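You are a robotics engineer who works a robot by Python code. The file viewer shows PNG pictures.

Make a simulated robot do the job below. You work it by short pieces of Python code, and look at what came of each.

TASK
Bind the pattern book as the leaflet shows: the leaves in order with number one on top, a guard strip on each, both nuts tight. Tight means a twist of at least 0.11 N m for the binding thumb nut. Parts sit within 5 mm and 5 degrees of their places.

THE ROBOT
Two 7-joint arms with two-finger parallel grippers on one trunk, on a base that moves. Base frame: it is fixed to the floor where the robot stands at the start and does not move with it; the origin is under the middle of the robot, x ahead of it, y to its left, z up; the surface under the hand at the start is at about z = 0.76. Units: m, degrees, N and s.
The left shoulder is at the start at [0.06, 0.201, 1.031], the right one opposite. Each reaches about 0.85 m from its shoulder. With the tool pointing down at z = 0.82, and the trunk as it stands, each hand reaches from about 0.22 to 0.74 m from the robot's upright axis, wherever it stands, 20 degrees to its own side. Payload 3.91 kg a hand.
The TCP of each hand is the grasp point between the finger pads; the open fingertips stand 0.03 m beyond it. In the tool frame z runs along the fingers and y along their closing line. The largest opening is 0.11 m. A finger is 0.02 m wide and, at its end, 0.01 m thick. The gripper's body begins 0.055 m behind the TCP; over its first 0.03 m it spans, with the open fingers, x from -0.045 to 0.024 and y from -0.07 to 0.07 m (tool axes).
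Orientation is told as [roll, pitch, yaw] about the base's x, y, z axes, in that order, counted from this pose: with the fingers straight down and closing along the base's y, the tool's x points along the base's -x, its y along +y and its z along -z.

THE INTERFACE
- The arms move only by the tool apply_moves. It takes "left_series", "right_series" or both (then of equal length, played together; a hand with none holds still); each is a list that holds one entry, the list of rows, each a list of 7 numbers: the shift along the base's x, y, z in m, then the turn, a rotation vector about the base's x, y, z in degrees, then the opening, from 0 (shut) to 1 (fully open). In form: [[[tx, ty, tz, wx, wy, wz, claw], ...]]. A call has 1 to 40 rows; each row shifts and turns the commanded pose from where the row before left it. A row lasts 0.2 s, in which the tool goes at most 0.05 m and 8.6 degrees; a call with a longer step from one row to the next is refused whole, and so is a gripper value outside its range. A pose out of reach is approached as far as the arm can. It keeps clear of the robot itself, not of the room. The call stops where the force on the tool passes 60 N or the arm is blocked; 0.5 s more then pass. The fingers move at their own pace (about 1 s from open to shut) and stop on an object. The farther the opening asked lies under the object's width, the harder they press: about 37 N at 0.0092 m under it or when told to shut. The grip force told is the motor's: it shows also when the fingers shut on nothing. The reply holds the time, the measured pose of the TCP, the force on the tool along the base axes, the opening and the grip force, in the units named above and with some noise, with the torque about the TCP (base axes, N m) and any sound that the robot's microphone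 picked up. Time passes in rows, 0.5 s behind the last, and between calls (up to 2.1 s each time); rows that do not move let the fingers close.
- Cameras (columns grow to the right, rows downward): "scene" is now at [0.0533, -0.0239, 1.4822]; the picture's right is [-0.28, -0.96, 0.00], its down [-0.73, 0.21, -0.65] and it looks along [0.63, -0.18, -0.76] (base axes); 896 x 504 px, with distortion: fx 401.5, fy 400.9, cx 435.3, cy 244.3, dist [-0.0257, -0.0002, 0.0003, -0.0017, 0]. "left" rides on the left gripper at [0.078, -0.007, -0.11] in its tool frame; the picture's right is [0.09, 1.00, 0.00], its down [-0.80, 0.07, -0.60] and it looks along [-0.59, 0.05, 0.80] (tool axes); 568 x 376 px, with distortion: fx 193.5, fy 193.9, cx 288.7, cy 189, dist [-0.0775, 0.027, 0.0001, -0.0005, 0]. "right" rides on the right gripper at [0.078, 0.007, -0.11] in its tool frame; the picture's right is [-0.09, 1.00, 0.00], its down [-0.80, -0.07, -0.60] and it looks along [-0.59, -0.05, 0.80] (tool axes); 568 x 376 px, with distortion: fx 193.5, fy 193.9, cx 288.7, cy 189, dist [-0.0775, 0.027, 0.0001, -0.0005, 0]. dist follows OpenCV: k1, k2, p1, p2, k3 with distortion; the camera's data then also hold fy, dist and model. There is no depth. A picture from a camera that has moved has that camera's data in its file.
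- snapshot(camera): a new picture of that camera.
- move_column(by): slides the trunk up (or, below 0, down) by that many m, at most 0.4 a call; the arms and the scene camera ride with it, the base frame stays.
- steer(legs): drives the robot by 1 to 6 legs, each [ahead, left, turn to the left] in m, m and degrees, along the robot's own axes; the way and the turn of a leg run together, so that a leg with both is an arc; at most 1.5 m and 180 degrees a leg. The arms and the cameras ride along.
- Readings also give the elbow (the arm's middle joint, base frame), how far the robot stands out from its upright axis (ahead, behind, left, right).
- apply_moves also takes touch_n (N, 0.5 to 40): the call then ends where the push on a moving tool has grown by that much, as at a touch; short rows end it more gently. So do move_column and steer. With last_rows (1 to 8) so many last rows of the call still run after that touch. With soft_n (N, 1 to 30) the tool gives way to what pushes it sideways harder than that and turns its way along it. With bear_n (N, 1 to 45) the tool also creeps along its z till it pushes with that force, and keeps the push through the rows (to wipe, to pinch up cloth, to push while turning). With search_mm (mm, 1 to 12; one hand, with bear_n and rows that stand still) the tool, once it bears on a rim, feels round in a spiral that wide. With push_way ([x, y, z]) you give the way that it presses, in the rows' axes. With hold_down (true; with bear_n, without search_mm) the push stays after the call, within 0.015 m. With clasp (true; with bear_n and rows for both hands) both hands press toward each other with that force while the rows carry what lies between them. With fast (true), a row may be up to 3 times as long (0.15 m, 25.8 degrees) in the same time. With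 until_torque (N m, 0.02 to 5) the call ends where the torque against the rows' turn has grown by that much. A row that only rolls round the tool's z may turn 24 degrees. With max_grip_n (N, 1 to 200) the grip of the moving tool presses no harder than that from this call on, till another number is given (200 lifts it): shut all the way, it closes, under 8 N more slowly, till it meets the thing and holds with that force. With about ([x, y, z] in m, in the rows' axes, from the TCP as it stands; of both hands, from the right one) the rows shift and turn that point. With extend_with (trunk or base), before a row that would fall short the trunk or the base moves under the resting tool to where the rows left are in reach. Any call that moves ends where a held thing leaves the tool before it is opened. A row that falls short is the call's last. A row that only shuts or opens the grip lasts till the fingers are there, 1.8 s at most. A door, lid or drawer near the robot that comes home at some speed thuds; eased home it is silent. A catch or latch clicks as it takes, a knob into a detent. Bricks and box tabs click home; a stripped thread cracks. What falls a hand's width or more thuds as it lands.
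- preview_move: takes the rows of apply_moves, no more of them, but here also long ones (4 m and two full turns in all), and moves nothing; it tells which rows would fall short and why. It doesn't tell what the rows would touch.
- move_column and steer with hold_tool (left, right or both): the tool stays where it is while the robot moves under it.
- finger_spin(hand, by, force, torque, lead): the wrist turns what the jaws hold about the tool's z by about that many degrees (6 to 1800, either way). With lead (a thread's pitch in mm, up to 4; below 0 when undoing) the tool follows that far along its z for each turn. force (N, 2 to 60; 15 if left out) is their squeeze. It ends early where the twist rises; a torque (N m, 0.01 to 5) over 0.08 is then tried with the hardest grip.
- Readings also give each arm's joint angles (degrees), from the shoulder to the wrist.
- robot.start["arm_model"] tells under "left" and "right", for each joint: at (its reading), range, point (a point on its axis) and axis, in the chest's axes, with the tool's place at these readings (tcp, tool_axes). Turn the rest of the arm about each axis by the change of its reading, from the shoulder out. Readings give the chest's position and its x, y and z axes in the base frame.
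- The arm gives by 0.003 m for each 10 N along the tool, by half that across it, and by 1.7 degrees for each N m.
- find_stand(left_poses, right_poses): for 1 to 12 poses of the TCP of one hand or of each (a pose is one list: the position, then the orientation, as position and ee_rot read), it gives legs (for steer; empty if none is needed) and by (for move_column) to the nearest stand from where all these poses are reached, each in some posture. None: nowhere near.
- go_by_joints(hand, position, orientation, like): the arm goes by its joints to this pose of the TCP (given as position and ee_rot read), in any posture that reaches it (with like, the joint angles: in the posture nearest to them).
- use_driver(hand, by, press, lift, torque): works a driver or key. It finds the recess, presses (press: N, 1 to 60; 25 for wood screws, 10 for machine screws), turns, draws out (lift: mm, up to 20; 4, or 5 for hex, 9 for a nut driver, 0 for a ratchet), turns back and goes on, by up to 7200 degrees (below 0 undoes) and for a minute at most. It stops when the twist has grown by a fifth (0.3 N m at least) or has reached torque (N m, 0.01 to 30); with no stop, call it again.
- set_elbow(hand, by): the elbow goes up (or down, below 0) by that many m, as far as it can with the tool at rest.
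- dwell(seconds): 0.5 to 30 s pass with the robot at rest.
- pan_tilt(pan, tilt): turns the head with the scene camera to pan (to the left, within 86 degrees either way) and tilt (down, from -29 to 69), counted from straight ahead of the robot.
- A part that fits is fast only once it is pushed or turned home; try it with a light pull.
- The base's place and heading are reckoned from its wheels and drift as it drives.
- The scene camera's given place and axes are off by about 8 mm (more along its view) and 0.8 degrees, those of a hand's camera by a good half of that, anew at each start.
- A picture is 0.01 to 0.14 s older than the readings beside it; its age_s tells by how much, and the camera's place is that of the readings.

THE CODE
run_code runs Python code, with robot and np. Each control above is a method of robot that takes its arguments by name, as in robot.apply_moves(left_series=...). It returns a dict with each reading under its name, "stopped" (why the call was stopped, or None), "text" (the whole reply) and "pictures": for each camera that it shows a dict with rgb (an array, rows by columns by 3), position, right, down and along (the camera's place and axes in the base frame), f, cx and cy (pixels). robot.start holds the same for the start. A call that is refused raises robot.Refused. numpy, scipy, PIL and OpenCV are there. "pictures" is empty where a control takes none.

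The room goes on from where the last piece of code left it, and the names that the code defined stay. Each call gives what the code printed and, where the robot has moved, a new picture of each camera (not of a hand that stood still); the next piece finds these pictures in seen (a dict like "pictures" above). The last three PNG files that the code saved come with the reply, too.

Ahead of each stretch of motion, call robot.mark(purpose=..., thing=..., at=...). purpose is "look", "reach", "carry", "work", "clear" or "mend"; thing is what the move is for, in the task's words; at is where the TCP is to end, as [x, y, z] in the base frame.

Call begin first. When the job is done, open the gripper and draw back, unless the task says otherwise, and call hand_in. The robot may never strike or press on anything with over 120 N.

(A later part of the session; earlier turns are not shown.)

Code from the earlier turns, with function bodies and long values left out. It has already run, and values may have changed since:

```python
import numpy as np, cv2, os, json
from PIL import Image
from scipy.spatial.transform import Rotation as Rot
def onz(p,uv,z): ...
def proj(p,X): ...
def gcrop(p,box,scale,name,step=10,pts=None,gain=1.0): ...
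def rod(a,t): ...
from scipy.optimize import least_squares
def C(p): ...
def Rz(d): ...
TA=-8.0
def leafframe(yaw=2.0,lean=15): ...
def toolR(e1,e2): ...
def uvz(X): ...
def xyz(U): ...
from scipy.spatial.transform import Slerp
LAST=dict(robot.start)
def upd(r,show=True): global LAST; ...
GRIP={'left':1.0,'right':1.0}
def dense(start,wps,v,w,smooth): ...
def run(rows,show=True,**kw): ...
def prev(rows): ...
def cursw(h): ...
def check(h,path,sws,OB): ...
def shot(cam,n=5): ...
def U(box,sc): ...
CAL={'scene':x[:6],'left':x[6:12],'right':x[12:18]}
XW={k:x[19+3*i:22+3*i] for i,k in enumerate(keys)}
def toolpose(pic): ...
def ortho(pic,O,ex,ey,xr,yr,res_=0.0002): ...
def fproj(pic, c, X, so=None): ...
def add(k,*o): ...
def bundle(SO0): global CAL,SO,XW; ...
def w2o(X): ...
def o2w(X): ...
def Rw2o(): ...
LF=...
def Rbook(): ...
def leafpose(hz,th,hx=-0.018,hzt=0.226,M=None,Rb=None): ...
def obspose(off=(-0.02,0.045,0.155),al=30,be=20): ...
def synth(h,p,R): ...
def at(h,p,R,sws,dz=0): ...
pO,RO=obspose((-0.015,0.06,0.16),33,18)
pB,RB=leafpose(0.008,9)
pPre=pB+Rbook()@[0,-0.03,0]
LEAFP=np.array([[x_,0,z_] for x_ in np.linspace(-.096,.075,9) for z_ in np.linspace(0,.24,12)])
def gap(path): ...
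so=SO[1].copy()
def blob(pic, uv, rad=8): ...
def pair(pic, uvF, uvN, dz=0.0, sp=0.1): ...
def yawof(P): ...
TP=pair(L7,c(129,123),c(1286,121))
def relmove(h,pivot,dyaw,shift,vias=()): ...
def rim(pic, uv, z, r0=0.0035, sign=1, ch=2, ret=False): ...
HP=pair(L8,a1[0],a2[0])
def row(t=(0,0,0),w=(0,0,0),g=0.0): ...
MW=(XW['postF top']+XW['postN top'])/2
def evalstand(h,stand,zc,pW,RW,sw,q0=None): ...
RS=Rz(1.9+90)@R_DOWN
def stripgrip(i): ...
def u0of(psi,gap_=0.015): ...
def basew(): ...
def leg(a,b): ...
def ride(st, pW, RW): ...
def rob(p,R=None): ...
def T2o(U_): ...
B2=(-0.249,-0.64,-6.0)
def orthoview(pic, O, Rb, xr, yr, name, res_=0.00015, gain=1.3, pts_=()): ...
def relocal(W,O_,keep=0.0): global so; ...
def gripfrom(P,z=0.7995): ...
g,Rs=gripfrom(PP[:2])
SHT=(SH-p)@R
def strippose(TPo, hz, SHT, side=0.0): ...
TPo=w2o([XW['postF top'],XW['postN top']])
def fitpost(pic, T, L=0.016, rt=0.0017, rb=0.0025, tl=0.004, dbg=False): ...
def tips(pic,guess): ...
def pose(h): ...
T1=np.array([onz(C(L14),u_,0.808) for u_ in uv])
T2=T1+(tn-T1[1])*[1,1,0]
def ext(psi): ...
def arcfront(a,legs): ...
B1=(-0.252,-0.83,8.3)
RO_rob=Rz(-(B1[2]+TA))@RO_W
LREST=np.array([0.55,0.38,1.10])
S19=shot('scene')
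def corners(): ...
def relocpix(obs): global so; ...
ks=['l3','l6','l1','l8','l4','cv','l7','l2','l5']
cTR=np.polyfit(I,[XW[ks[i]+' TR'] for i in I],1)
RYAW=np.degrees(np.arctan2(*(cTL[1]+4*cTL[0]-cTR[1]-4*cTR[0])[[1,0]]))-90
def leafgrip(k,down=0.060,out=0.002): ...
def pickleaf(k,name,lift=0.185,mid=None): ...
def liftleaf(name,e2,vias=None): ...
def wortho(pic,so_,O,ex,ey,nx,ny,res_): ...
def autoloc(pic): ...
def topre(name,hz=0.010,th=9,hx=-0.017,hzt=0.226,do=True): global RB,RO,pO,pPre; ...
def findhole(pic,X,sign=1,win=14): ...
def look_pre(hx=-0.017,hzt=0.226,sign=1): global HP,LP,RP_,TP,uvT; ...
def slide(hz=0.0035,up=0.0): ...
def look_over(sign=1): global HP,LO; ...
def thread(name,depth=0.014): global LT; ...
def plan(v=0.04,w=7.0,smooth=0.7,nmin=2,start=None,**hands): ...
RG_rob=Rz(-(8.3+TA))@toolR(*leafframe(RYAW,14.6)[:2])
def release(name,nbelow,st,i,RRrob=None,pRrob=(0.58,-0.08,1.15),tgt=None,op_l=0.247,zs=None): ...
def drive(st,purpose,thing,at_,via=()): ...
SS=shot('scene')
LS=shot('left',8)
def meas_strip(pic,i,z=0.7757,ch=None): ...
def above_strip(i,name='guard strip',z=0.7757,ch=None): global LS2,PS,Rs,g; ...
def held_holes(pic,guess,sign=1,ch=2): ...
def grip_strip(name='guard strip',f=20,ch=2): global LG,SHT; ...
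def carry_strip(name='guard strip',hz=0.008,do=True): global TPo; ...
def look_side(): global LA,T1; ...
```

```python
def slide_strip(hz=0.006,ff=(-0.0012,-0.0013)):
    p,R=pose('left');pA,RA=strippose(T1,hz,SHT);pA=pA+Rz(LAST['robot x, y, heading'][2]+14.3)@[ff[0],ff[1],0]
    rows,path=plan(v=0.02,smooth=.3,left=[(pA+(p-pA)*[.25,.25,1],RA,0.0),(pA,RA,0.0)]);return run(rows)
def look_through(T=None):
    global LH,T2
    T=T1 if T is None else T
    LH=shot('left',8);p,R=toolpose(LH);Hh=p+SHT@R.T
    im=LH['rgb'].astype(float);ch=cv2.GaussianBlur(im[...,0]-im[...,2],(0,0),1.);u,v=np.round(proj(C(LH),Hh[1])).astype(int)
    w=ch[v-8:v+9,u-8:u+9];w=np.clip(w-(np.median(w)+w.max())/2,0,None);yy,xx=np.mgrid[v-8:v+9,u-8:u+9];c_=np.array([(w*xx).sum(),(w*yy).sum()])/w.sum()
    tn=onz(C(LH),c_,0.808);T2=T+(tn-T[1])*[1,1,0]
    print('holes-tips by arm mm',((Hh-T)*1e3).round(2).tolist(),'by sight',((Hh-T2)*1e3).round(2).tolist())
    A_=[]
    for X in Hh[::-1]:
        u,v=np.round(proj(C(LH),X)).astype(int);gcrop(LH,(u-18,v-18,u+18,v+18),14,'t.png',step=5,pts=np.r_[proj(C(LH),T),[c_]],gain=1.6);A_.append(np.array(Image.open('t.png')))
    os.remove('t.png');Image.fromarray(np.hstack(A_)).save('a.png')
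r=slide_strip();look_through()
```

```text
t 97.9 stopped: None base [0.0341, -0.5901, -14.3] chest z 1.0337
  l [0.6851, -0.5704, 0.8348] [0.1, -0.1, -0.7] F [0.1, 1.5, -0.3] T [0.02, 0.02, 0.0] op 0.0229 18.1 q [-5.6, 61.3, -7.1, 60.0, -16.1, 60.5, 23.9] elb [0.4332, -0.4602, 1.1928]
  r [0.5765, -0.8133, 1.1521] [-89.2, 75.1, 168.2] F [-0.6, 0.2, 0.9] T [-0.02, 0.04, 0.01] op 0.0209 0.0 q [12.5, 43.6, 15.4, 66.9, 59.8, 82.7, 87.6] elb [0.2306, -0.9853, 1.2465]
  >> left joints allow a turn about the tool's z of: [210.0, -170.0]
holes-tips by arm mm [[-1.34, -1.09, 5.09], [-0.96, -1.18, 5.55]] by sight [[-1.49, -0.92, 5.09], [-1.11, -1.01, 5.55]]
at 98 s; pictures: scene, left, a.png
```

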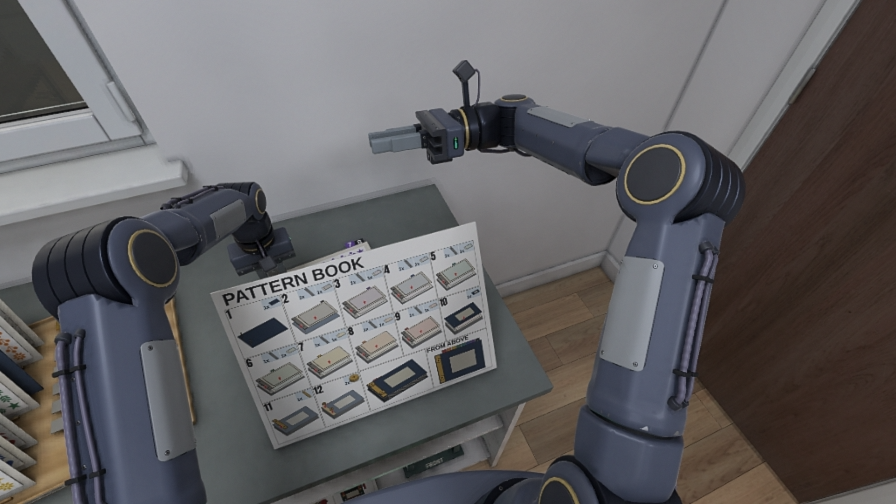

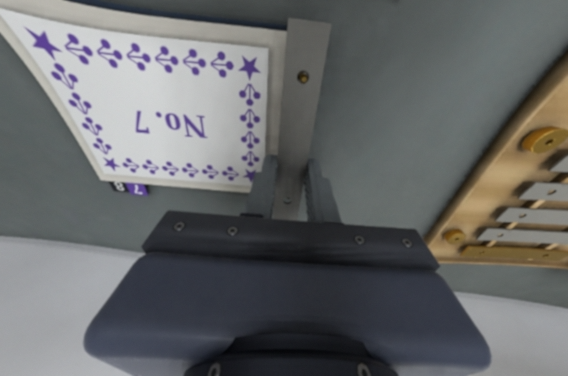

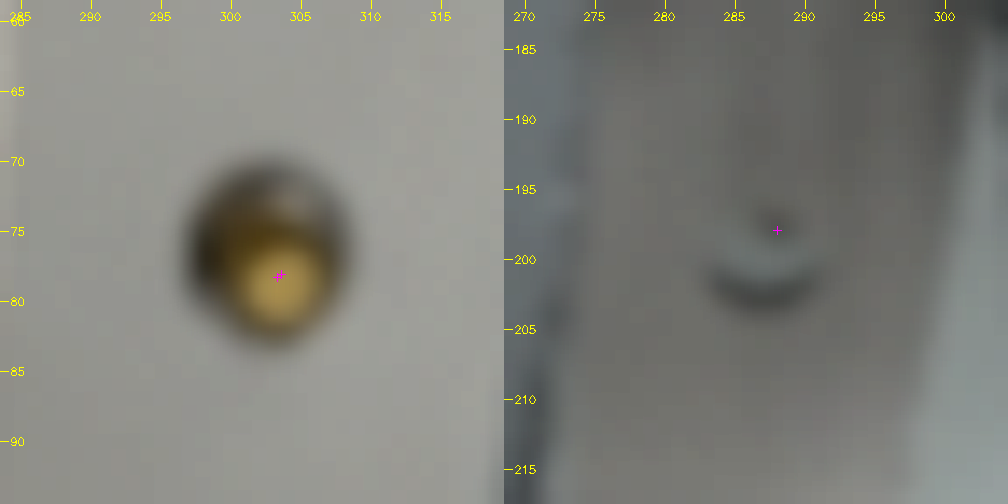

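```python
def enter_strip(depth=0.0012):
    p,R=toolpose(LH);Hh=p+SHT@R.T;sh=(T2-Hh).mean(0);dy=yawof(T2)-yawof(Hh);piv=Hh.mean(0);dp=piv+Rz(dy)@(p-piv)-p+sh;dz=sh[2]-depth
    return run({'left':[row([dp[0],dp[1],dz*.1],[0,0,dy]),row([0,0,dz*.3]),row([0,0,dz*.3]),row([0,0,dz*.3])]})
r=enter_strip();look_through(T2)
```

```text
t 99.0 stopped: None base [0.0341, -0.5901, -14.3] chest z 1.0337
  l [0.6865, -0.5703, 0.8287] [0.1, -0.1, -0.7] F [-0.7, 0.9, 0.0] T [-0.01, 0.04, -0.01] op 0.0229 18.5 q [-5.2, 62.1, -7.1, 59.6, -16.1, 60.0, 23.7] elb [0.4359, -0.4554, 1.1904]
  r [0.5765, -0.8134, 1.152] [-89.2, 75.1, 168.2] F [0.1, 0.0, 0.9] T [0.0, -0.05, 0.03] op 0.0209 0.1 q [12.5, 43.6, 15.4, 66.9, 59.8, 82.7, 87.6] elb [0.2306, -0.9853, 1.2465]
  >> left joints allow a turn about the tool's z of: [210.0, -170.0]
holes-tips by arm mm [[0.59, -1.77, -1.97], [0.97, -1.85, -1.72]] by sight [[-0.2, -0.32, -1.97], [0.17, -0.4, -1.72]]
at 99 s; pictures: scene, left, a.png
```

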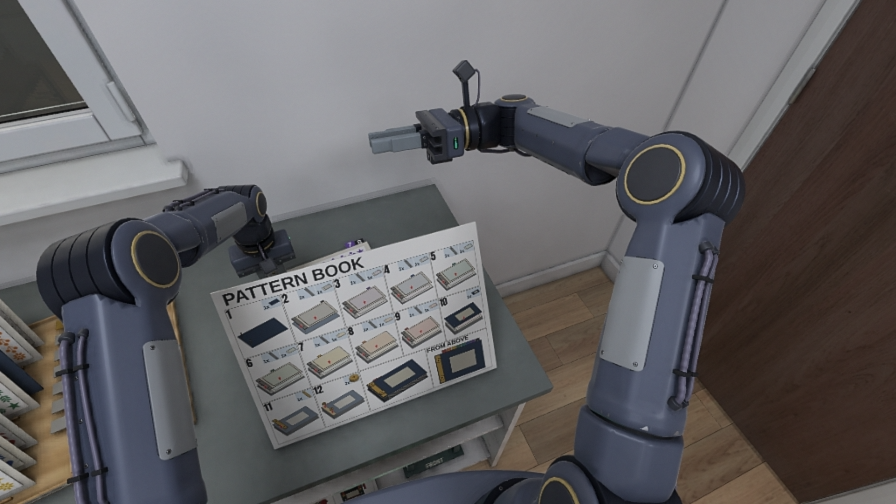

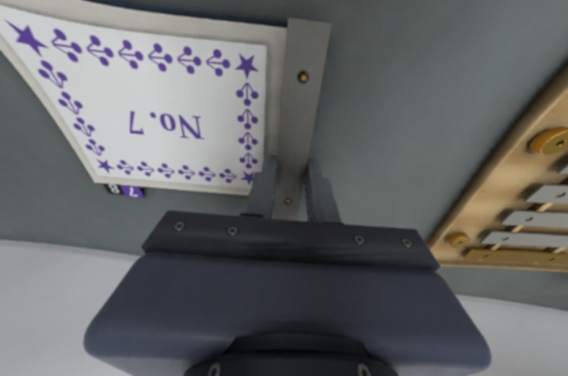

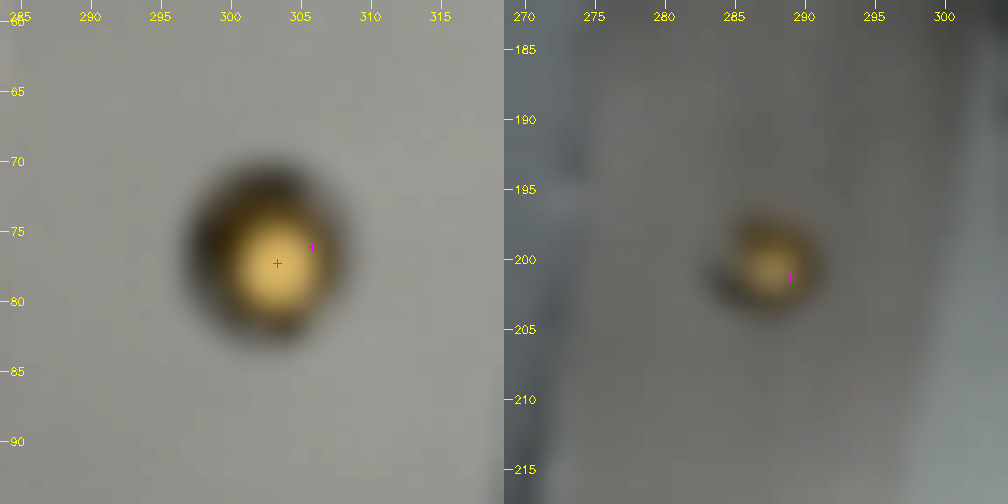

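```python
def seat_strip(nleaves,name='guard strip',zt=None,dest=None):
    p,R=pose('left');zt=0.7648+0.0029*(nleaves-1) if zt is None else zt;dz=zt+0.0294+0.002-p[2]
    r=run({'left':[row([0,0,dz*.15]),row([0,0,dz*.3]),row([0,0,dz*.35]),row([0,0,dz*.2])]},touch_n=6)
    LE=shot('left',3);gcrop(LE,(240,10,360,230),3.5,'b.png',gain=1.5)
    p,R=toolpose(LE);print('let go at',p);pe,Re=rob(LREST,RO_rob) if dest is None else dest[:2]
    robot.mark(purpose='clear',thing=name,at=list(map(float,pe)))
    rows,path=plan(start={'left':(p,R,0.27)},left=[(p+[0,0,0.06],R,0.33),(p+[0,0.08,0.17],Slerp([0,1],Rot.from_matrix([R,Re]))(0.3).as_matrix(),0.6),(pe,Re,1.0)]) if dest is None else plan(start={'left':(p,R,0.27)},left=dest[2](p,R))
    rows['left']=[row(g=0.27)]+rows['left'];return run(rows)
r=seat_strip(2)
def rackW(k,down=0.060):
    e1,e2,n=leafframe(RYAW,14.6);i=ks.index(k);return cTR[1]+i*cTR[0]-down*e2+0.002*e1,toolR(e1,e2),e2
def evalP(k,st,zc=1.033,lift=(0,0.2),sws=(20,35)):
    G,R,e2=rackW(k)
    for l in lift:
        for sw in sws:
            q,e,cl=evalstand('right',st,zc,G+l*e2,R,sw,[12,80,8,40,57,85,75]);print(k,st,l,sw,q.round(0),round(e,2),cl[:3].round(3))
evalP('l6',(-0.29,-0.15,8));evalP('l6',(-0.29,-0.2,8))
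```

```text
t 100.6 stopped: None base [0.0341, -0.5901, -14.3] chest z 1.0337
  l [0.6859, -0.5688, 0.7985] [0.1, -0.1, -0.7] F [0.0, 1.2, 0.3] T [0.02, -0.03, -0.01] op 0.0229 18.5 q [-4.3, 65.1, -7.3, 59.4, -16.2, 57.0, 23.7] elb [0.4446, -0.4615, 1.1714]
  r [0.5765, -0.8134, 1.1521] [-89.2, 75.1, 168.2] F [0.0, -0.4, 0.8] T [0.0, -0.01, -0.01] op 0.0209 0.1 q [12.5, 43.6, 15.4, 66.9, 59.8, 82.7, 87.6] elb [0.2306, -0.9853, 1.2465]
  >> left joints allow a turn about the tool's z of: [210.0, -170.0]
let go at [ 0.686  -0.5701  0.7977]
t 105.5 stopped: None base [0.0341, -0.5901, -14.3] chest z 1.0321
  l [0.6629, -0.3557, 1.1003] [-21.6, 31.3, 62.7] F [-0.1, -0.8, 0.1] T [0.0, 0.02, 0.01] op 0.1081 0.0 q [21.0, 30.1, -6.3, 55.1, 22.6, 88.0, 54.6] elb [0.3302, -0.2967, 1.2828]
  r [0.5756, -0.8123, 1.1524] [-89.1, 75.1, 168.4] F [-0.3, -0.8, 0.0] T [0.01, 0.01, -0.01] op 0.0209 0.0 q [12.4, 43.7, 15.4, 66.8, 59.8, 82.8, 87.6] elb [0.2313, -0.9841, 1.2434]
  >> left joints allow a turn about the tool's z of: [240.0, -120.0]
l6 (-0.29, -0.15, 8) 0 20 [ 9. 69. -1. 85. 72. 78. 41.] 0.0 [0.12  0.1   0.086]
l6 (-0.29, -0.15, 8) 0 35 [19. 70. 14. 85. 60. 68. 46.] 0.0 [0.087 0.067 0.054]
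l6 (-0.29, -0.15, 8) 0.2 20 [ 1. 49. -0. 80. 73. 80. 67.] 0.0 [0.229 0.209 0.13 ]
l6 (-0.29, -0.15, 8) 0.2 35 [13. 51. 19. 80. 60. 70. 71.] 0.0 [0.194 0.174 0.111]
l6 (-0.29, -0.2, 8) 0 20 [ 3. 72. -1. 83. 77. 75. 41.] 0.0 [0.11  0.09  0.077]
l6 (-0.29, -0.2, 8) 0 35 [13. 73. 13. 83. 65. 65. 45.] 0.0 [0.075 0.055 0.044]
l6 (-0.29, -0.2, 8) 0.2 20 [-4. 52.  0. 78. 76. 75. 67.] 0.0 [0.215 0.195 0.123]
l6 (-0.29, -0.2, 8) 0.2 35 [ 7. 54. 19. 78. 63. 66. 71.] 0.0 [0.181 0.161 0.103]
at 106 s; pictures: scene, left, b.png
```

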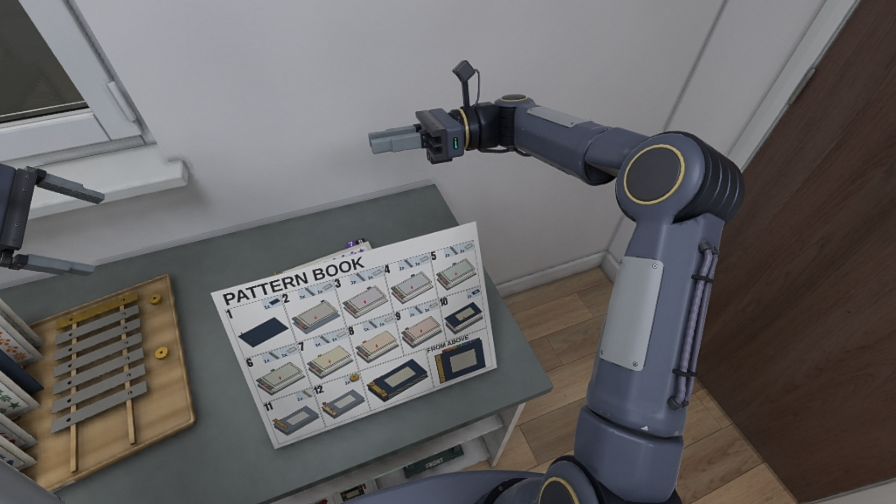

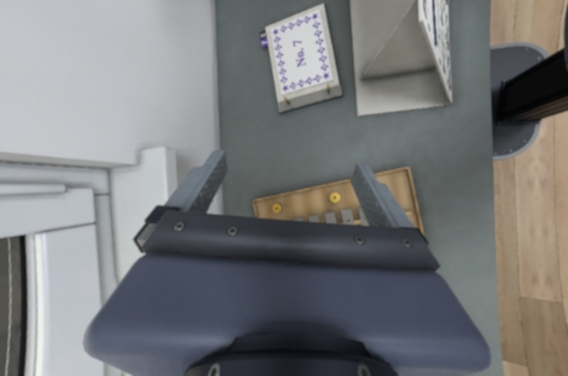

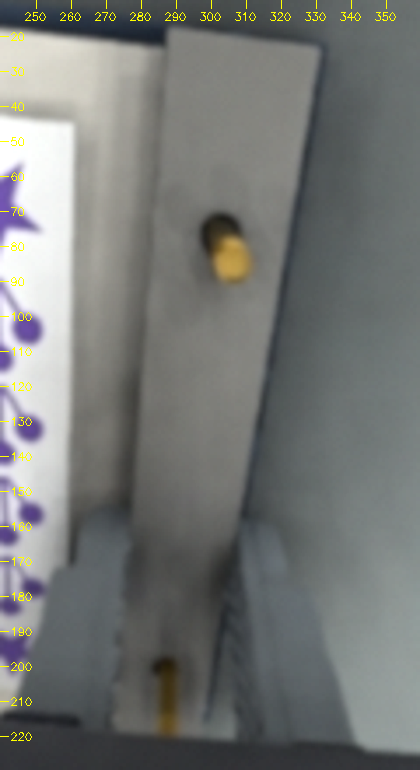

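```python
a=U((150,130),2.4)
_o=[(k,a(*uv)) for k,uv in{'l3 TL':(237,497),'l3 TR':(581,421),'l6 TL':(238,453),'l1 TL':(240,410),'l4 TL':(244,335),'cv TL':(241,295),'l5 TL':(249,206),'l5 TR':(519,160),'l4 TR':(547,276),'nut':(793,363),'nut2':(747,254),'l3 h top':(270,520),'l3 h bot':(309,610),'lfback':(1003,411)}.items()]
so19=least_squares(lambda s_:np.concatenate([fproj(S19,CAL['scene'],XW[k],s_)[0]-np.array(uv) for k,uv in _o]),np.zeros(3),x_scale=.001,loss='soft_l1',f_scale=.7).x
def w19(uv,z):
    P=onz(C(S19),uv,z);return (P-[so19[0],so19[1],0])@rod([0,0,1.],so19[2])
PL={'_tNL':w19(a(280,668),0.771),'_tNR':w19(a(895,515),0.771),'_tFR':w19(a(759,212),0.771),'_n1':w19(a(793,363),0.774),'_n2':w19(a(747,254),0.774),'_lfb':w19(a(1003,411),0.762),
    '_r1':w19(a(675,556),0.772),'_r2':w19(a(781,530),0.772),'_lab':w19(a(605,594),0.768),'_sail':w19((136,312),0.761),'_sail2':w19((168,280),0.761),'_sail3':w19((103,378),0.761),'_tabL':w19((158,444),0.76)}
XW.update(PL)
def rackloc(pic,skip=()):
    obs=[];ex=np.array([0,-1.,0]);ey=np.array([-1.,0,0]);rs=0.001
    for k,X in PL.items():
        if k in skip: continue
        uv=fproj(pic,CAL['scene'],X,so)[0]
        if not(25<uv[0]<870 and 20<uv[1]<484): continue
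        t=wortho(S19,so19,X-0.025*ex-0.025*ey,ex,ey,51,51,rs);cur=wortho(pic,so,X-0.06*ex-0.06*ey,ex,ey,121,121,rs)
        m=cv2.matchTemplate(cur,t,cv2.TM_CCOEFF_NORMED);_,mx,_,(i,j)=cv2.minMaxLoc(m)
        if mx>0.8 and 0<i<70 and 0<j<70:
            di=.5*(m[j,i-1]-m[j,i+1])/(m[j,i-1]-2*m[j,i]+m[j,i+1]);dj=.5*(m[j-1,i]-m[j+1,i])/(m[j-1,i]-2*m[j,i]+m[j+1,i])
            obs.append((pic,k,fproj(pic,CAL['scene'],X+(i+di-35)*rs*ex+(j+dj-35)*rs*ey,so)[0]))
    print([o[1] for o in obs]);assert len(obs)>=4;relocpix(obs)
def hoverleaf(k,name):
    G,Rg_,e1,e2=leafgrip(k);robot.mark(purpose='reach',thing=name,at=list(map(float,G)))
    rows,path=plan(right=[(G+0.17*e2+0.01*e1,Rg_,0.19),(G+0.11*e2,Rg_,0.19)])
    check('right',path,(25,35),w2o(xyz(LF)));t=prev(rows);assert 'every row' in t['text'];r=run(rows)
    global RH;RH=shot('right');gcrop(RH,(170,90,440,250),5,'b.png',step=20,pts=proj(C(RH),w2o([XW[k] for k in corners()])));return r
LEFT=['l3','l6','l1','l4','cv','l2','l5']
r=drive((-0.29,-0.15,8.3),'reach','leaf 6',w2o(rackW('l6')[0]))
SP=shot('scene');rackloc(SP)
r=hoverleaf('l6','leaf 6')
```

```text
[[-0.03, 0.487, 14.59]] (np.float64(0.0113), array([-0.29, -0.15,  8.3 ]))
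t 108.4 stopped: None base [0.0597, -0.1119, -0.0] chest z 1.0333
  l [0.6088, 0.2706, 1.101] [-21.6, 31.3, 77.5] F [-0.4, -0.1, -0.4] T [0.03, 0.0, 0.0] op 0.1081 0.1 q [20.8, 29.8, -6.3, 55.5, 22.7, 87.6, 55.1] elb [0.274, 0.2487, 1.286]
  r [0.64, -0.1928, 1.1517] [-89.2, 75.2, -177.5] F [0.8, -0.8, 0.2] T [0.02, 0.03, 0.01] op 0.0209 0.0 q [12.5, 43.7, 15.4, 66.7, 59.8, 82.8, 87.6] elb [0.3507, -0.445, 1.2467]
[-0.2927 -0.1583  8.0102]
['_tNL', '_tNR', '_tFR', '_n1', '_n2', '_lfb', '_r1', '_r2', '_lab', '_sail', '_sail2', '_sail3', '_tabL']
base [-0.2896 -0.1545  8.3911] moved by [0.0031 0.0038 0.3809] res [-0.1  0.4 -0.   0.1 -0.   0.1 -0.1  0.1 -0.4  0.1 -0.2 -0.2 -0.   0.1 -0.   0.2 -0.1  0.3 -0.4  0.6 -0.3  0.4 12.4 -0.4  3.  -8.1]
  right sw 25 clear [0.17  0.15  0.094 0.112 0.212] err 0.0 qmin [ 7. 43.  6. 67. 65. 74. 54.] qmax [ 8. 56.  7. 87. 69. 86. 86.]
  right sw 35 clear [0.147 0.127 0.076 0.112 0.212] err 0.0 qmin [15. 45. 18. 67. 57. 68. 57.] qmax [16. 57. 20. 87. 61. 81. 88.]
preview: every row is in reach
t 110.5 stopped: None base [0.0598, -0.1121, -0.0] chest z 1.0318
  l [0.6086, 0.2709, 1.1008] [-21.6, 31.3, 77.6] F [-0.3, 0.2, -1.0] T [0.0, -0.03, -0.01] op 0.1081 0.1 q [20.8, 29.8, -6.3, 55.6, 22.7, 87.5, 55.1] elb [0.2747, 0.244, 1.286]
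  r [0.5844, -0.1218, 0.966] [-89.1, 75.5, -177.4] F [0.3, -0.6, 0.0] T [0.02, -0.02, -0.02] op 0.0209 0.1 q [14.9, 56.5, 16.1, 87.3, 62.4, 68.6, 57.0] elb [0.3939, -0.446, 1.1799]
  >> right joints allow a turn about the tool's z of: [120.0, -300.0]
at 110 s; pictures: scene, right, left, b.png
```

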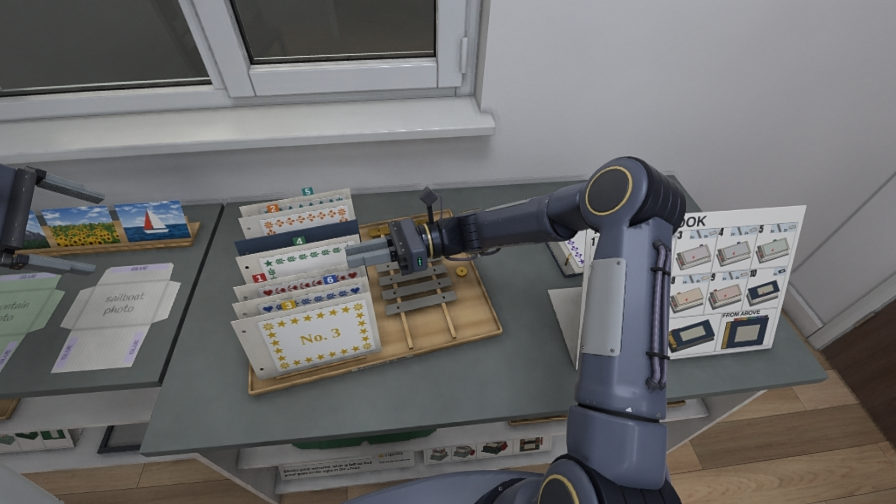

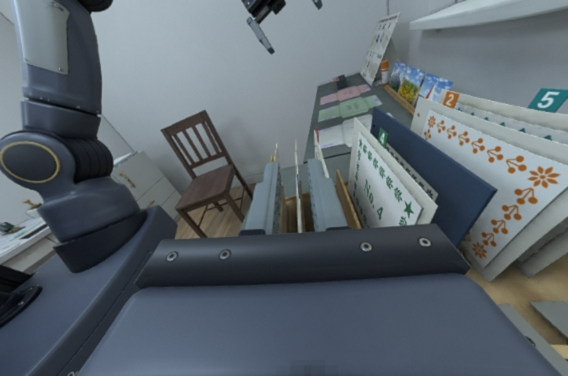

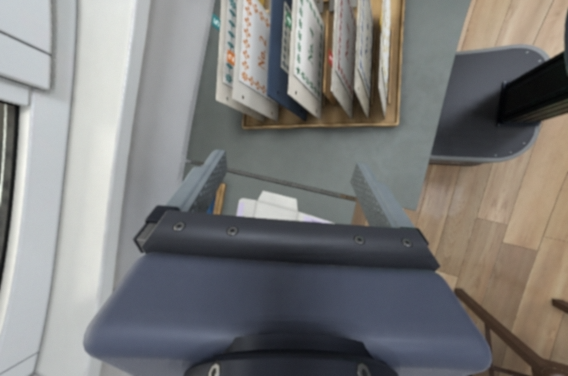

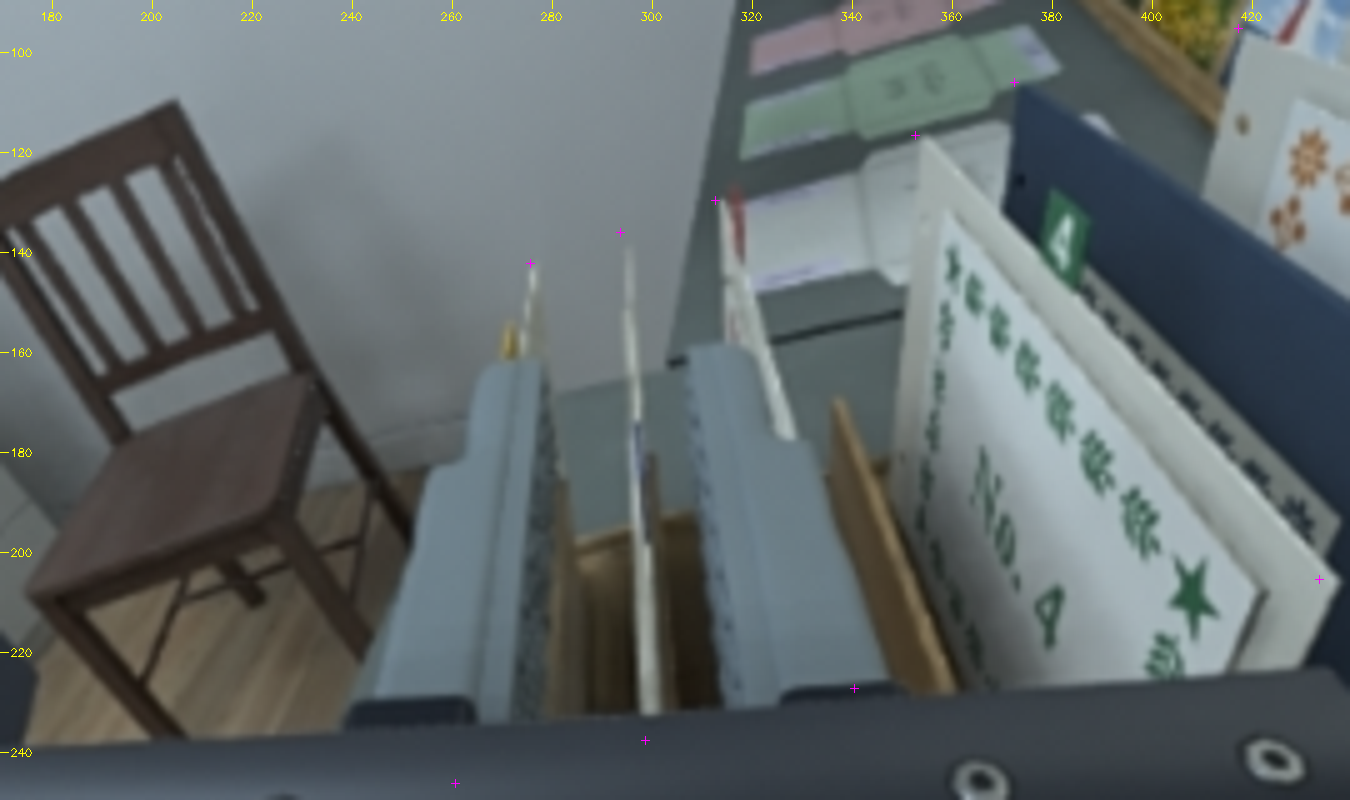

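```python
PL.pop('_sail3');PL.pop('_tabL')
hb=U((170,90),5)
def handloc(d_): relocpix([(RH,k,hb(*uv)) for k,uv in d_.items()])
handloc({'l3 TL':(534,264),'l6 TL':(628,238),'l1 TL':(722,199),'l4 TL':(926,136),'cv TL':(1020,83),'l4 TR':(1338,580),'l2 TL':(1244,27)})
G,Rg_,e1,e2=pickleaf('l6','leaf 6')
RQ=shot('right',3);gcrop(RQ,(200,30,400,240),3.5,'a.png')
r=liftleaf('leaf 6',e2)
```

```text
base [-0.2919 -0.1531  8.3141] moved by [-0.0024  0.0016 -0.077 ] res [ 0.2 -0.2 -0.6 -1.1 -0.4  0.1 -1.  -0.3  0.1 -0.3  0.1  0.1  0.4  0.1]
t 113.0 stopped: None base [0.0597, -0.1121, -0.0] chest z 1.0318
  l [0.6087, 0.2709, 1.1008] [-21.6, 31.3, 77.6] F [0.1, -0.2, 0.8] T [0.01, -0.03, -0.01] op 0.1081 0.1 q [20.8, 29.8, -6.3, 55.5, 22.7, 87.5, 55.1] elb [0.2747, 0.244, 1.286]
  r [0.5579, -0.1214, 0.8596] [-90.8, 75.2, -179.0] F [-1.8, -1.0, 0.1] T [-0.02, 0.02, 0.18] op 0.0023 36.6 q [19.0, 69.4, 14.0, 86.5, 60.5, 67.7, 45.0] elb [0.4206, -0.4502, 1.1112]
  >> right joints allow a turn about the tool's z of: [130.0, -290.0]
t 117.6 stopped: None base [0.0598, -0.1121, -0.0] chest z 1.0318
  l [0.6087, 0.271, 1.1007] [-21.6, 31.3, 77.6] F [-0.5, -0.6, -0.3] T [-0.04, 0.0, -0.03] op 0.1081 0.1 q [20.8, 29.8, -6.3, 55.6, 22.7, 87.5, 55.1] elb [0.2747, 0.244, 1.286]
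  r [0.6394, -0.1507, 1.1714] [-80.1, 17.7, -178.1] F [-0.2, -0.1, -0.3] T [-0.04, -0.02, -0.04] op 0.0023 37.8 q [1.6, 39.0, 7.1, 67.2, 58.2, 76.6, 150.4] elb [0.3361, -0.4101, 1.275]
  >> right joints allow a turn about the tool's z of: [20.0, -360.0]
at 118 s; pictures: scene, right, a.png
```

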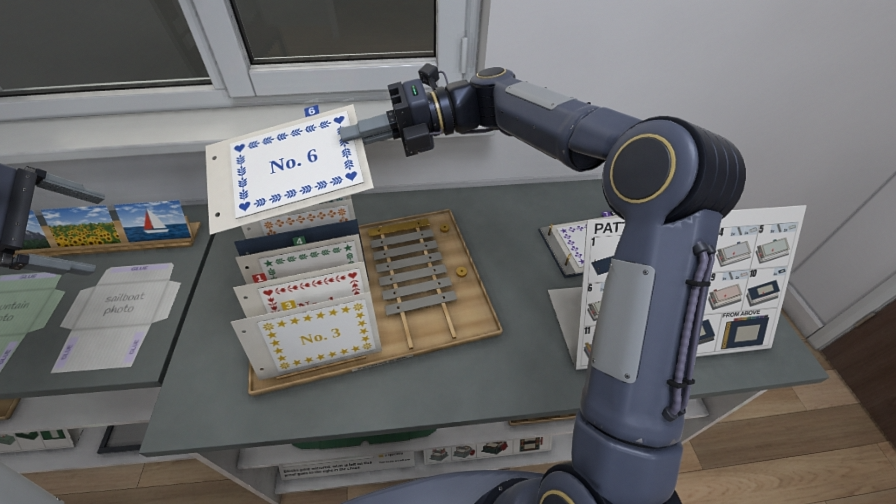

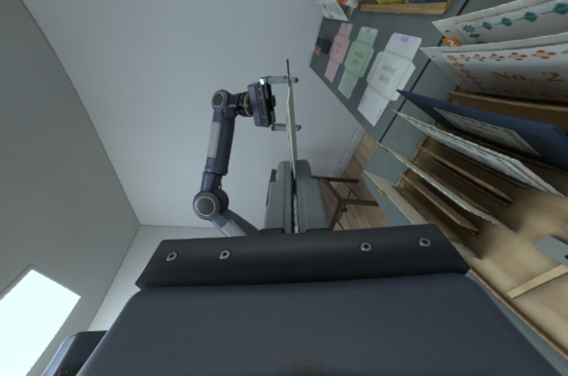

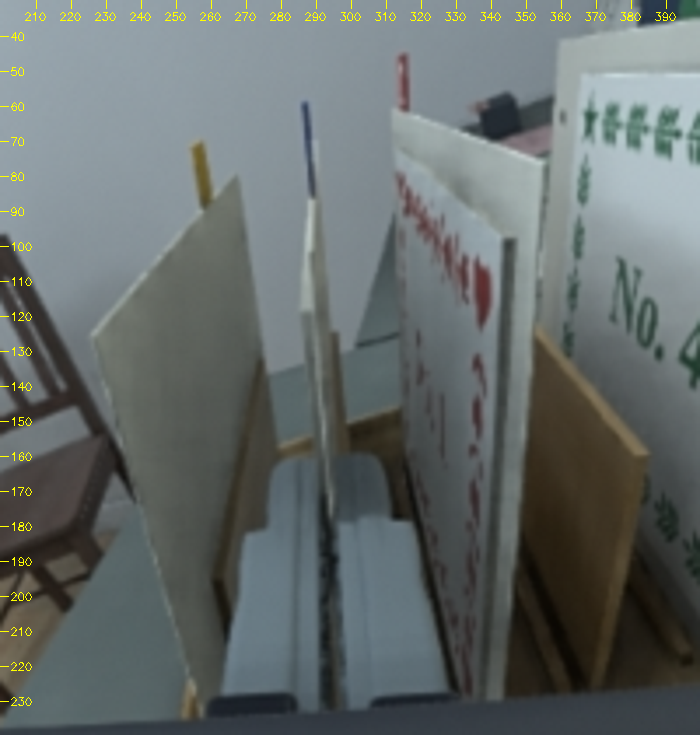

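```python
def leafgrip(k,down=0.060,out=0.002):
    e1,e2,n=leafframe(RYAW+np.degrees(so[2]),14.6);i=ks.index(k)
    return w2o(cTR[1]+i*cTR[0])-down*e2+out*e1+0.0018*n,toolR(e1,e2),e1,e2
def topre(name,hz=0.010,th=9,hx=-0.017,hzt=0.226,do=True):
    global pO,RO,pPre,RB
    pO,RO=obspose((-0.015,0.06,0.16),33,18)
    pB,RB=leafpose(hz,th,hx,hzt);pPre=pB+Rbook()@[0,-0.027,0]
    rows,path=plan(v=0.035,left=[(pO+[-0.01,0.04,0.15],RO,1.0),(pO,RO,1.0)],right=[(pPre+[-0.005,0,0.25],Slerp([0,1],Rot.from_matrix([pose('right')[1],RB]))(0.4).as_matrix(),0.0),(pPre+[0,0,0.06],RB,0.0),(pPre,RB,0.0)])
    OB=w2o(xyz(LF));print('gap',gap(path).min());check('left',path,(15,),OB);check('right',path,(20,),OB);t=prev(rows)
    lp=min(np.linalg.norm((p_+LEAFP@R_.T)[:,None]-OB[None],axis=2).min() for p_,R_ in zip(*path['right']));print('leaf to leaflet',round(lp,3))
    if not do: return rows
    assert 'every row' in t['text'] and lp>0.035 and gap(path).min()>0.04
    robot.mark(purpose='carry',thing=name,at=list(map(float,pB-[0,0,0.02])))
    r=run(rows);print(cursw('left'),cursw('right'));return r
def tobook(name,via=()):
    r=drive(B1,'carry',name,w2o(MW+[0.02,-0.22,0.36]),via);assert r['stopped'] is None
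    autoloc(shot('scene'))
tobook('leaf 6');r=topre('leaf 6');look_pre()
```

```text
[[-0.058, -0.676, -0.014]] (np.float64(0.0147), array([-0.252, -0.83 ,  8.3  ]))
t 121.4 stopped: None base [0.0034, -0.7806, -0.1] chest z 1.032
  l [0.5561, -0.398, 1.1012] [-21.6, 31.5, 77.2] F [0.4, 0.1, 0.1] T [-0.04, 0.0, -0.03] op 0.1081 0.0 q [20.8, 29.8, -6.3, 55.5, 22.6, 87.5, 55.1] elb [0.2238, -0.4211, 1.285]
  r [0.5817, -0.8183, 1.1715] [-80.3, 17.7, -178.4] F [0.1, -0.4, -0.3] T [-0.07, 0.01, 0.0] op 0.0023 36.6 q [1.6, 39.0, 7.1, 67.3, 58.2, 76.6, 150.4] elb [0.2759, -1.0769, 1.2777]
[-0.251  -0.8227  8.2141]
15 patches
base [-0.2498 -0.8288  8.3924] moved by [ 0.0012 -0.0061  0.1783] res [-0.1  0.   0.  -0.  -0.  -0.  -0.   0.   0.  -0.   0.   0.  -0.   0.   0.1 -0.  -0.  -0.   0.   0.   0.  -0.  -0.   0.   0.  -0.  -0.1 -0.  -0.   0. ]
gap 0.065
  left sw 15 clear [0.149 0.129 0.037 0.08  0.074] err 0.0 qmin [15. 30. -8. 41. 23. 62. 53.] qmax [20. 65. -5. 55. 25. 88. 60.]
  right sw 20 clear [0.076 0.056 0.066 0.13  0.12 ] err 0.0 qmin [ -3.  39.  -2.  30.  61.  80. 149.] qmax [  9.  87.   0.  67.  63.  84. 159.]
preview: every row is in reach
leaf to leaflet 0.058
t 124.4 stopped: None base [0.0034, -0.7805, -0.1] chest z 1.0315
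  l [0.6866, -0.5109, 0.8367] [-21.7, 31.4, 77.2] F [-0.1, 0.4, 0.5] T [0.0, 0.0, 0.02] op 0.1081 0.0 q [16.4, 64.4, -3.5, 46.8, 24.6, 60.9, 52.5] elb [0.3542, -0.4456, 1.136]
  r [0.6755, -0.8257, 0.8521] [-81.0, -0.1, 178.4] F [-0.2, 0.0, -0.7] T [-0.03, 0.03, 0.0] op 0.0023 37.3 q [10.1, 85.7, 4.7, 32.6, 56.5, 81.2, 151.8] elb [0.3946, -1.0472, 1.0363]
  >> left joints allow a turn about the tool's z of: [250.0, -130.0]
  >> right joints allow a turn about the tool's z of: [20.0, -330.0]
15.956885189731382 25.156377434904307
tips [[0.7144, -0.5779, 0.8074], [0.6145, -0.5754, 0.8074]] -1.42 holes [[0.7117, -0.6052, 0.8135], [0.6118, -0.6024, 0.8135]] -1.6 rim [(np.float64(3.44), np.float64(0.2)), (np.float64(3.52), np.float64(0.12))] in tool [[0.0314, 0.0035, 0.2256], [-0.0686, 0.0036, 0.2257]]
at 124 s; pictures: scene, right, left, a.png, b.png
```

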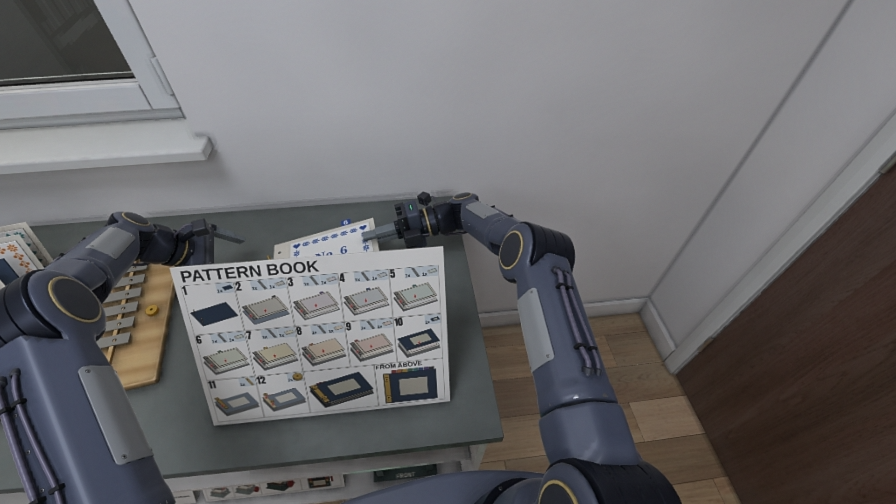

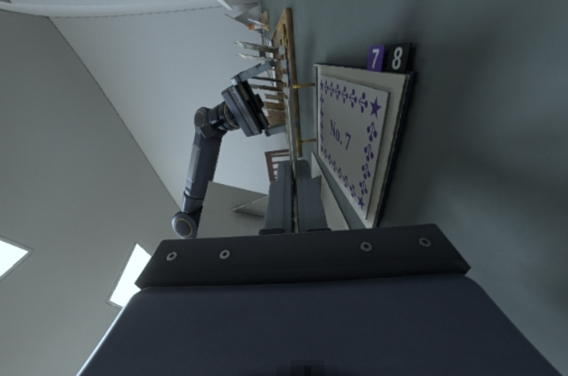

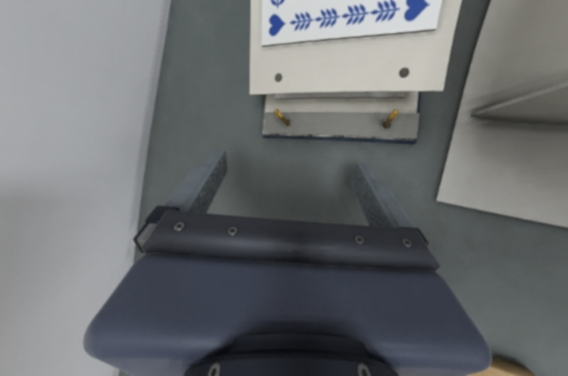

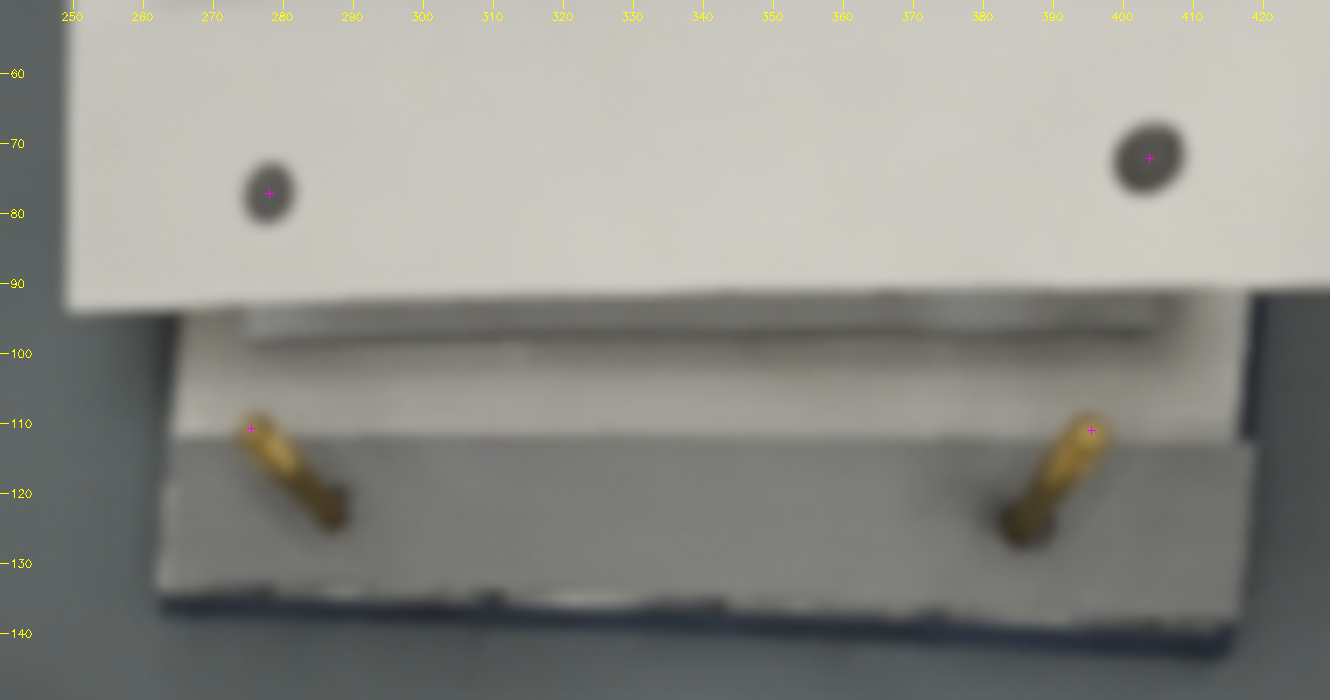

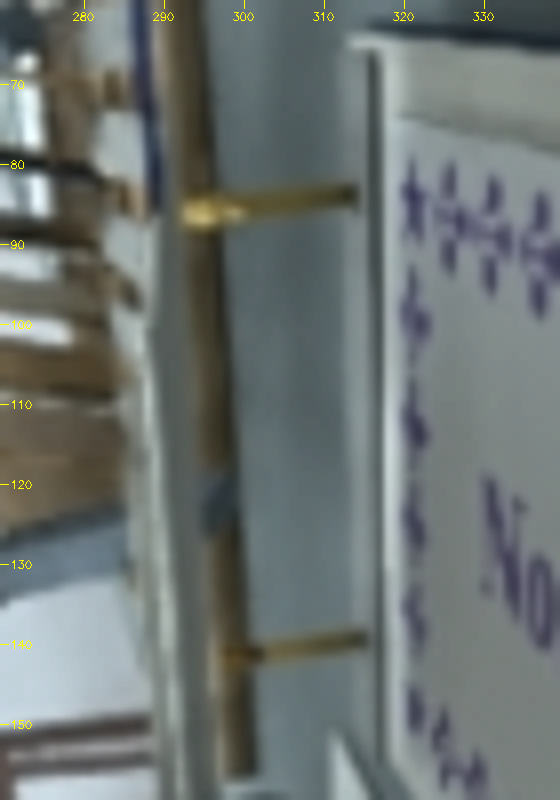

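```python
r=slide(0.004,0.001);look_over()
```

```text
t 125.5 stopped: None base [0.0034, -0.7805, -0.1] chest z 1.0314
  l [0.6868, -0.5112, 0.8367] [-21.0, 31.3, 77.4] F [0.0, 0.2, 0.3] T [0.01, -0.01, 0.01] op 0.1081 0.1 q [16.2, 64.6, -3.7, 46.2, 24.4, 61.5, 53.1] elb [0.3579, -0.448, 1.138]
  r [0.679, -0.7974, 0.8501] [-81.1, -0.2, 179.0] F [-0.1, 0.4, 0.0] T [-0.02, -0.02, -0.01] op 0.0023 36.6 q [7.7, 87.8, 5.2, 30.1, 56.5, 80.0, 153.3] elb [0.3957, -1.0284, 1.0291]
  >> right joints allow a turn about the tool's z of: [20.0, -330.0]
Traceback (most recent call last):
  File "code65", line 1, in <module>
    r=slide(0.004,0.001);look_over()
                         ~~~~~~~~~^^
  File "code53", line 9, in look_over
    assert np.abs(LO['position']-LP['position']).max()<0.0015,(LO['position']-LP['position'])
           ^^^^^^^^^^^^^^^^^^^^^^^^^^^^^^^^^^^^^^^^^^^^^^^^^^
AssertionError: [ 0.0016 -0.0016  0.0004]
at 126 s; pictures: scene, right
```

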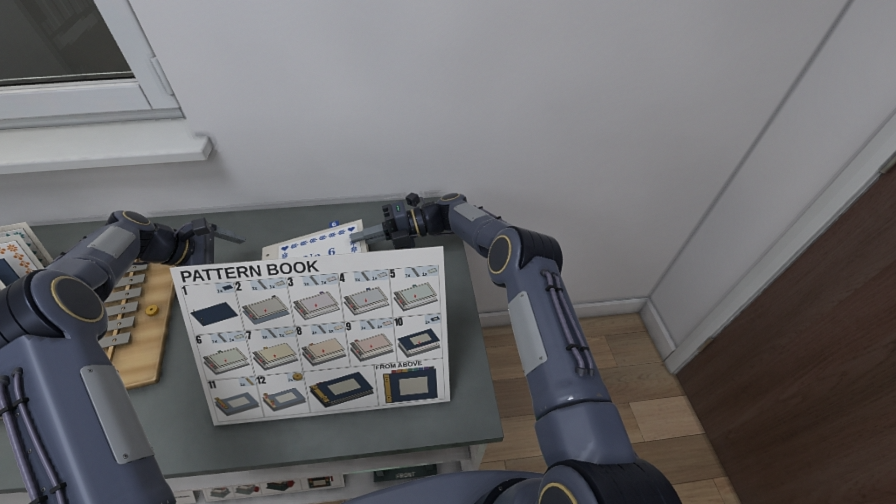

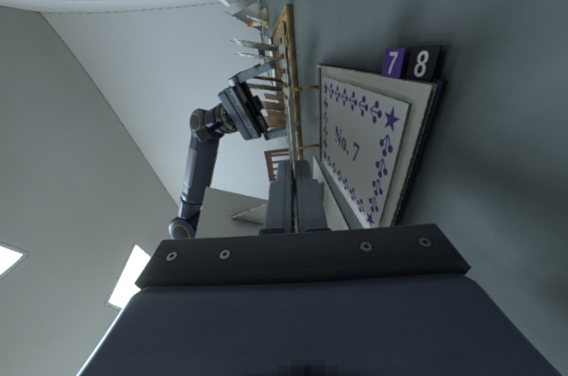

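```python
def register(A_,B_):
    # refine B_'s camera pose so that fixed things seen in A_ line up
    obs=[];ex=Rbook()[:,0];ey=Rbook()[:,1];rs=0.0004
    for k,o_ in(('cvFL',0.004),('cvNL',0.004),('lfback',0.0)):
        X=w2o(XW[k])+o_*ey
        t=ortho(C(A_),X,ex,ey,(-.012,.012),(-.008,.012),rs).astype(np.float32).mean(2);c_=ortho(C(B_),X,ex,ey,(-.016,.016),(-.012,.016),rs).astype(np.float32).mean(2)
        m=cv2.matchTemplate(c_,t,cv2.TM_CCOEFF_NORMED);_,mx,_,(i,j)=cv2.minMaxLoc(m)
        if mx>.85 and 0<i<m.shape[1]-1 and 0<j<m.shape[0]-1:
            di=.5*(m[j,i-1]-m[j,i+1])/(m[j,i-1]-2*m[j,i]+m[j,i+1]);dj=.5*(m[j-1,i]-m[j+1,i])/(m[j-1,i]-2*m[j,i]+m[j+1,i])
            obs.append((i+di-10)*rs*ex+(j+dj-10)*rs*ey)
    print('background shift mm',(np.array(obs)*1e3).round(2).tolist());return np.mean(obs,0) if obs else np.zeros(3)
def look_over(sign=1):
    global LO,HP
    LO=shot('left',8);d_=LO['position']-LP['position'];print('cam moved',d_*1e3)
    sh=register(LP,LO)
    if np.abs(d_).max()>0.0005: LO['position']=LO['position']-sh
    else:
        for k in('position','right','down','along'):LO[k]=LP[k]
    hs=[findhole(LO,T_+[0,0,0.003],sign,win=6) for T_ in TP];HP=pair(LO,hs[0][0],hs[1][0])
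    print('holes - tips mm',((HP-TP)*1e3).round(2).tolist(),'rim',[(round(h_[1]*1e3,2),round(h_[2]*1e3,2)) for h_ in hs])
    gcrop(LO,(258,95,408,130),9,'a.png',step=5,pts=np.r_[proj(C(LO),TP),[h_[0] for h_ in hs]])
look_over()
```

```text
cam moved [ 1.6 -1.6  0.4]
background shift mm [[-0.4, -0.56, -0.0], [-0.11, -0.9, -0.0], [-0.26, -0.88, -0.0]]
holes - tips mm [[-1.36, -0.79, 4.05], [-1.38, -1.66, 4.05]] rim [(np.float64(3.36), np.float64(0.11)), (np.float64(3.43), np.float64(0.07))]
at 126 s; pictures: a.png
```

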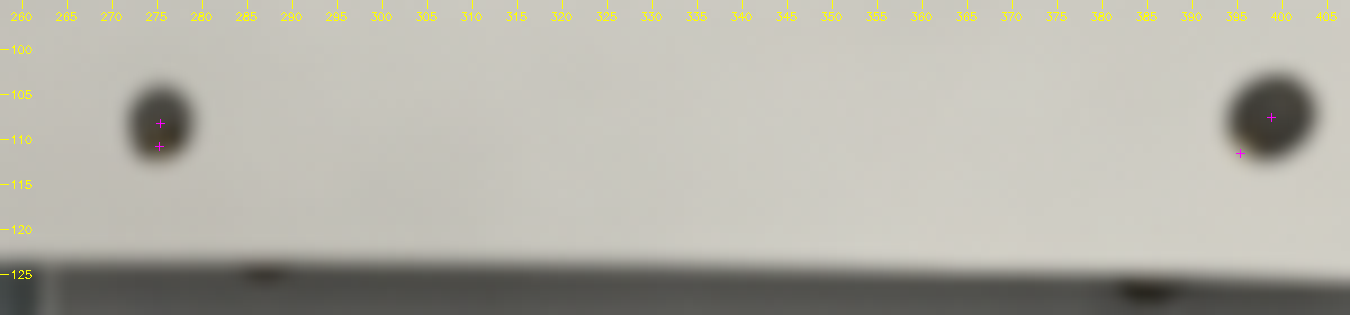

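```python
def nudge(hz=0.002):
    sh=(TP-HP).mean(0);return run({'right':[row([sh[0]*.7,sh[1]*.7,0]),row([sh[0]*.3,sh[1]*.3,min(0,sh[2]+hz)])]})
r=nudge();look_over()
```

```text
t 126.2 stopped: None base [0.0034, -0.7805, -0.1] chest z 1.0314
  l [0.6868, -0.5111, 0.8367] [-21.0, 31.3, 77.4] F [0.0, -0.8, -0.1] T [-0.03, 0.0, -0.02] op 0.1081 0.2 q [16.2, 64.6, -3.7, 46.2, 24.4, 61.5, 53.1] elb [0.3579, -0.448, 1.138]
  r [0.6801, -0.7968, 0.8483] [-81.1, -0.1, 179.0] F [-0.5, -0.1, -0.5] T [-0.02, -0.02, -0.02] op 0.0023 36.3 q [7.6, 88.6, 5.1, 28.6, 56.5, 80.3, 153.9] elb [0.3958, -1.0242, 1.0237]
  >> right joints allow a turn about the tool's z of: [20.0, -330.0]
cam moved [ 1.7 -1.6  0.4]
background shift mm [[-0.44, -0.56, -0.0], [-0.21, -1.01, -0.0], [-0.23, -0.91, -0.0]]
holes - tips mm [[0.76, 0.63, 2.4], [0.75, -0.04, 2.4]] rim [(np.float64(3.22), np.float64(0.09)), (np.float64(3.39), np.float64(0.11))]
at 126 s; pictures: scene, a.png
```

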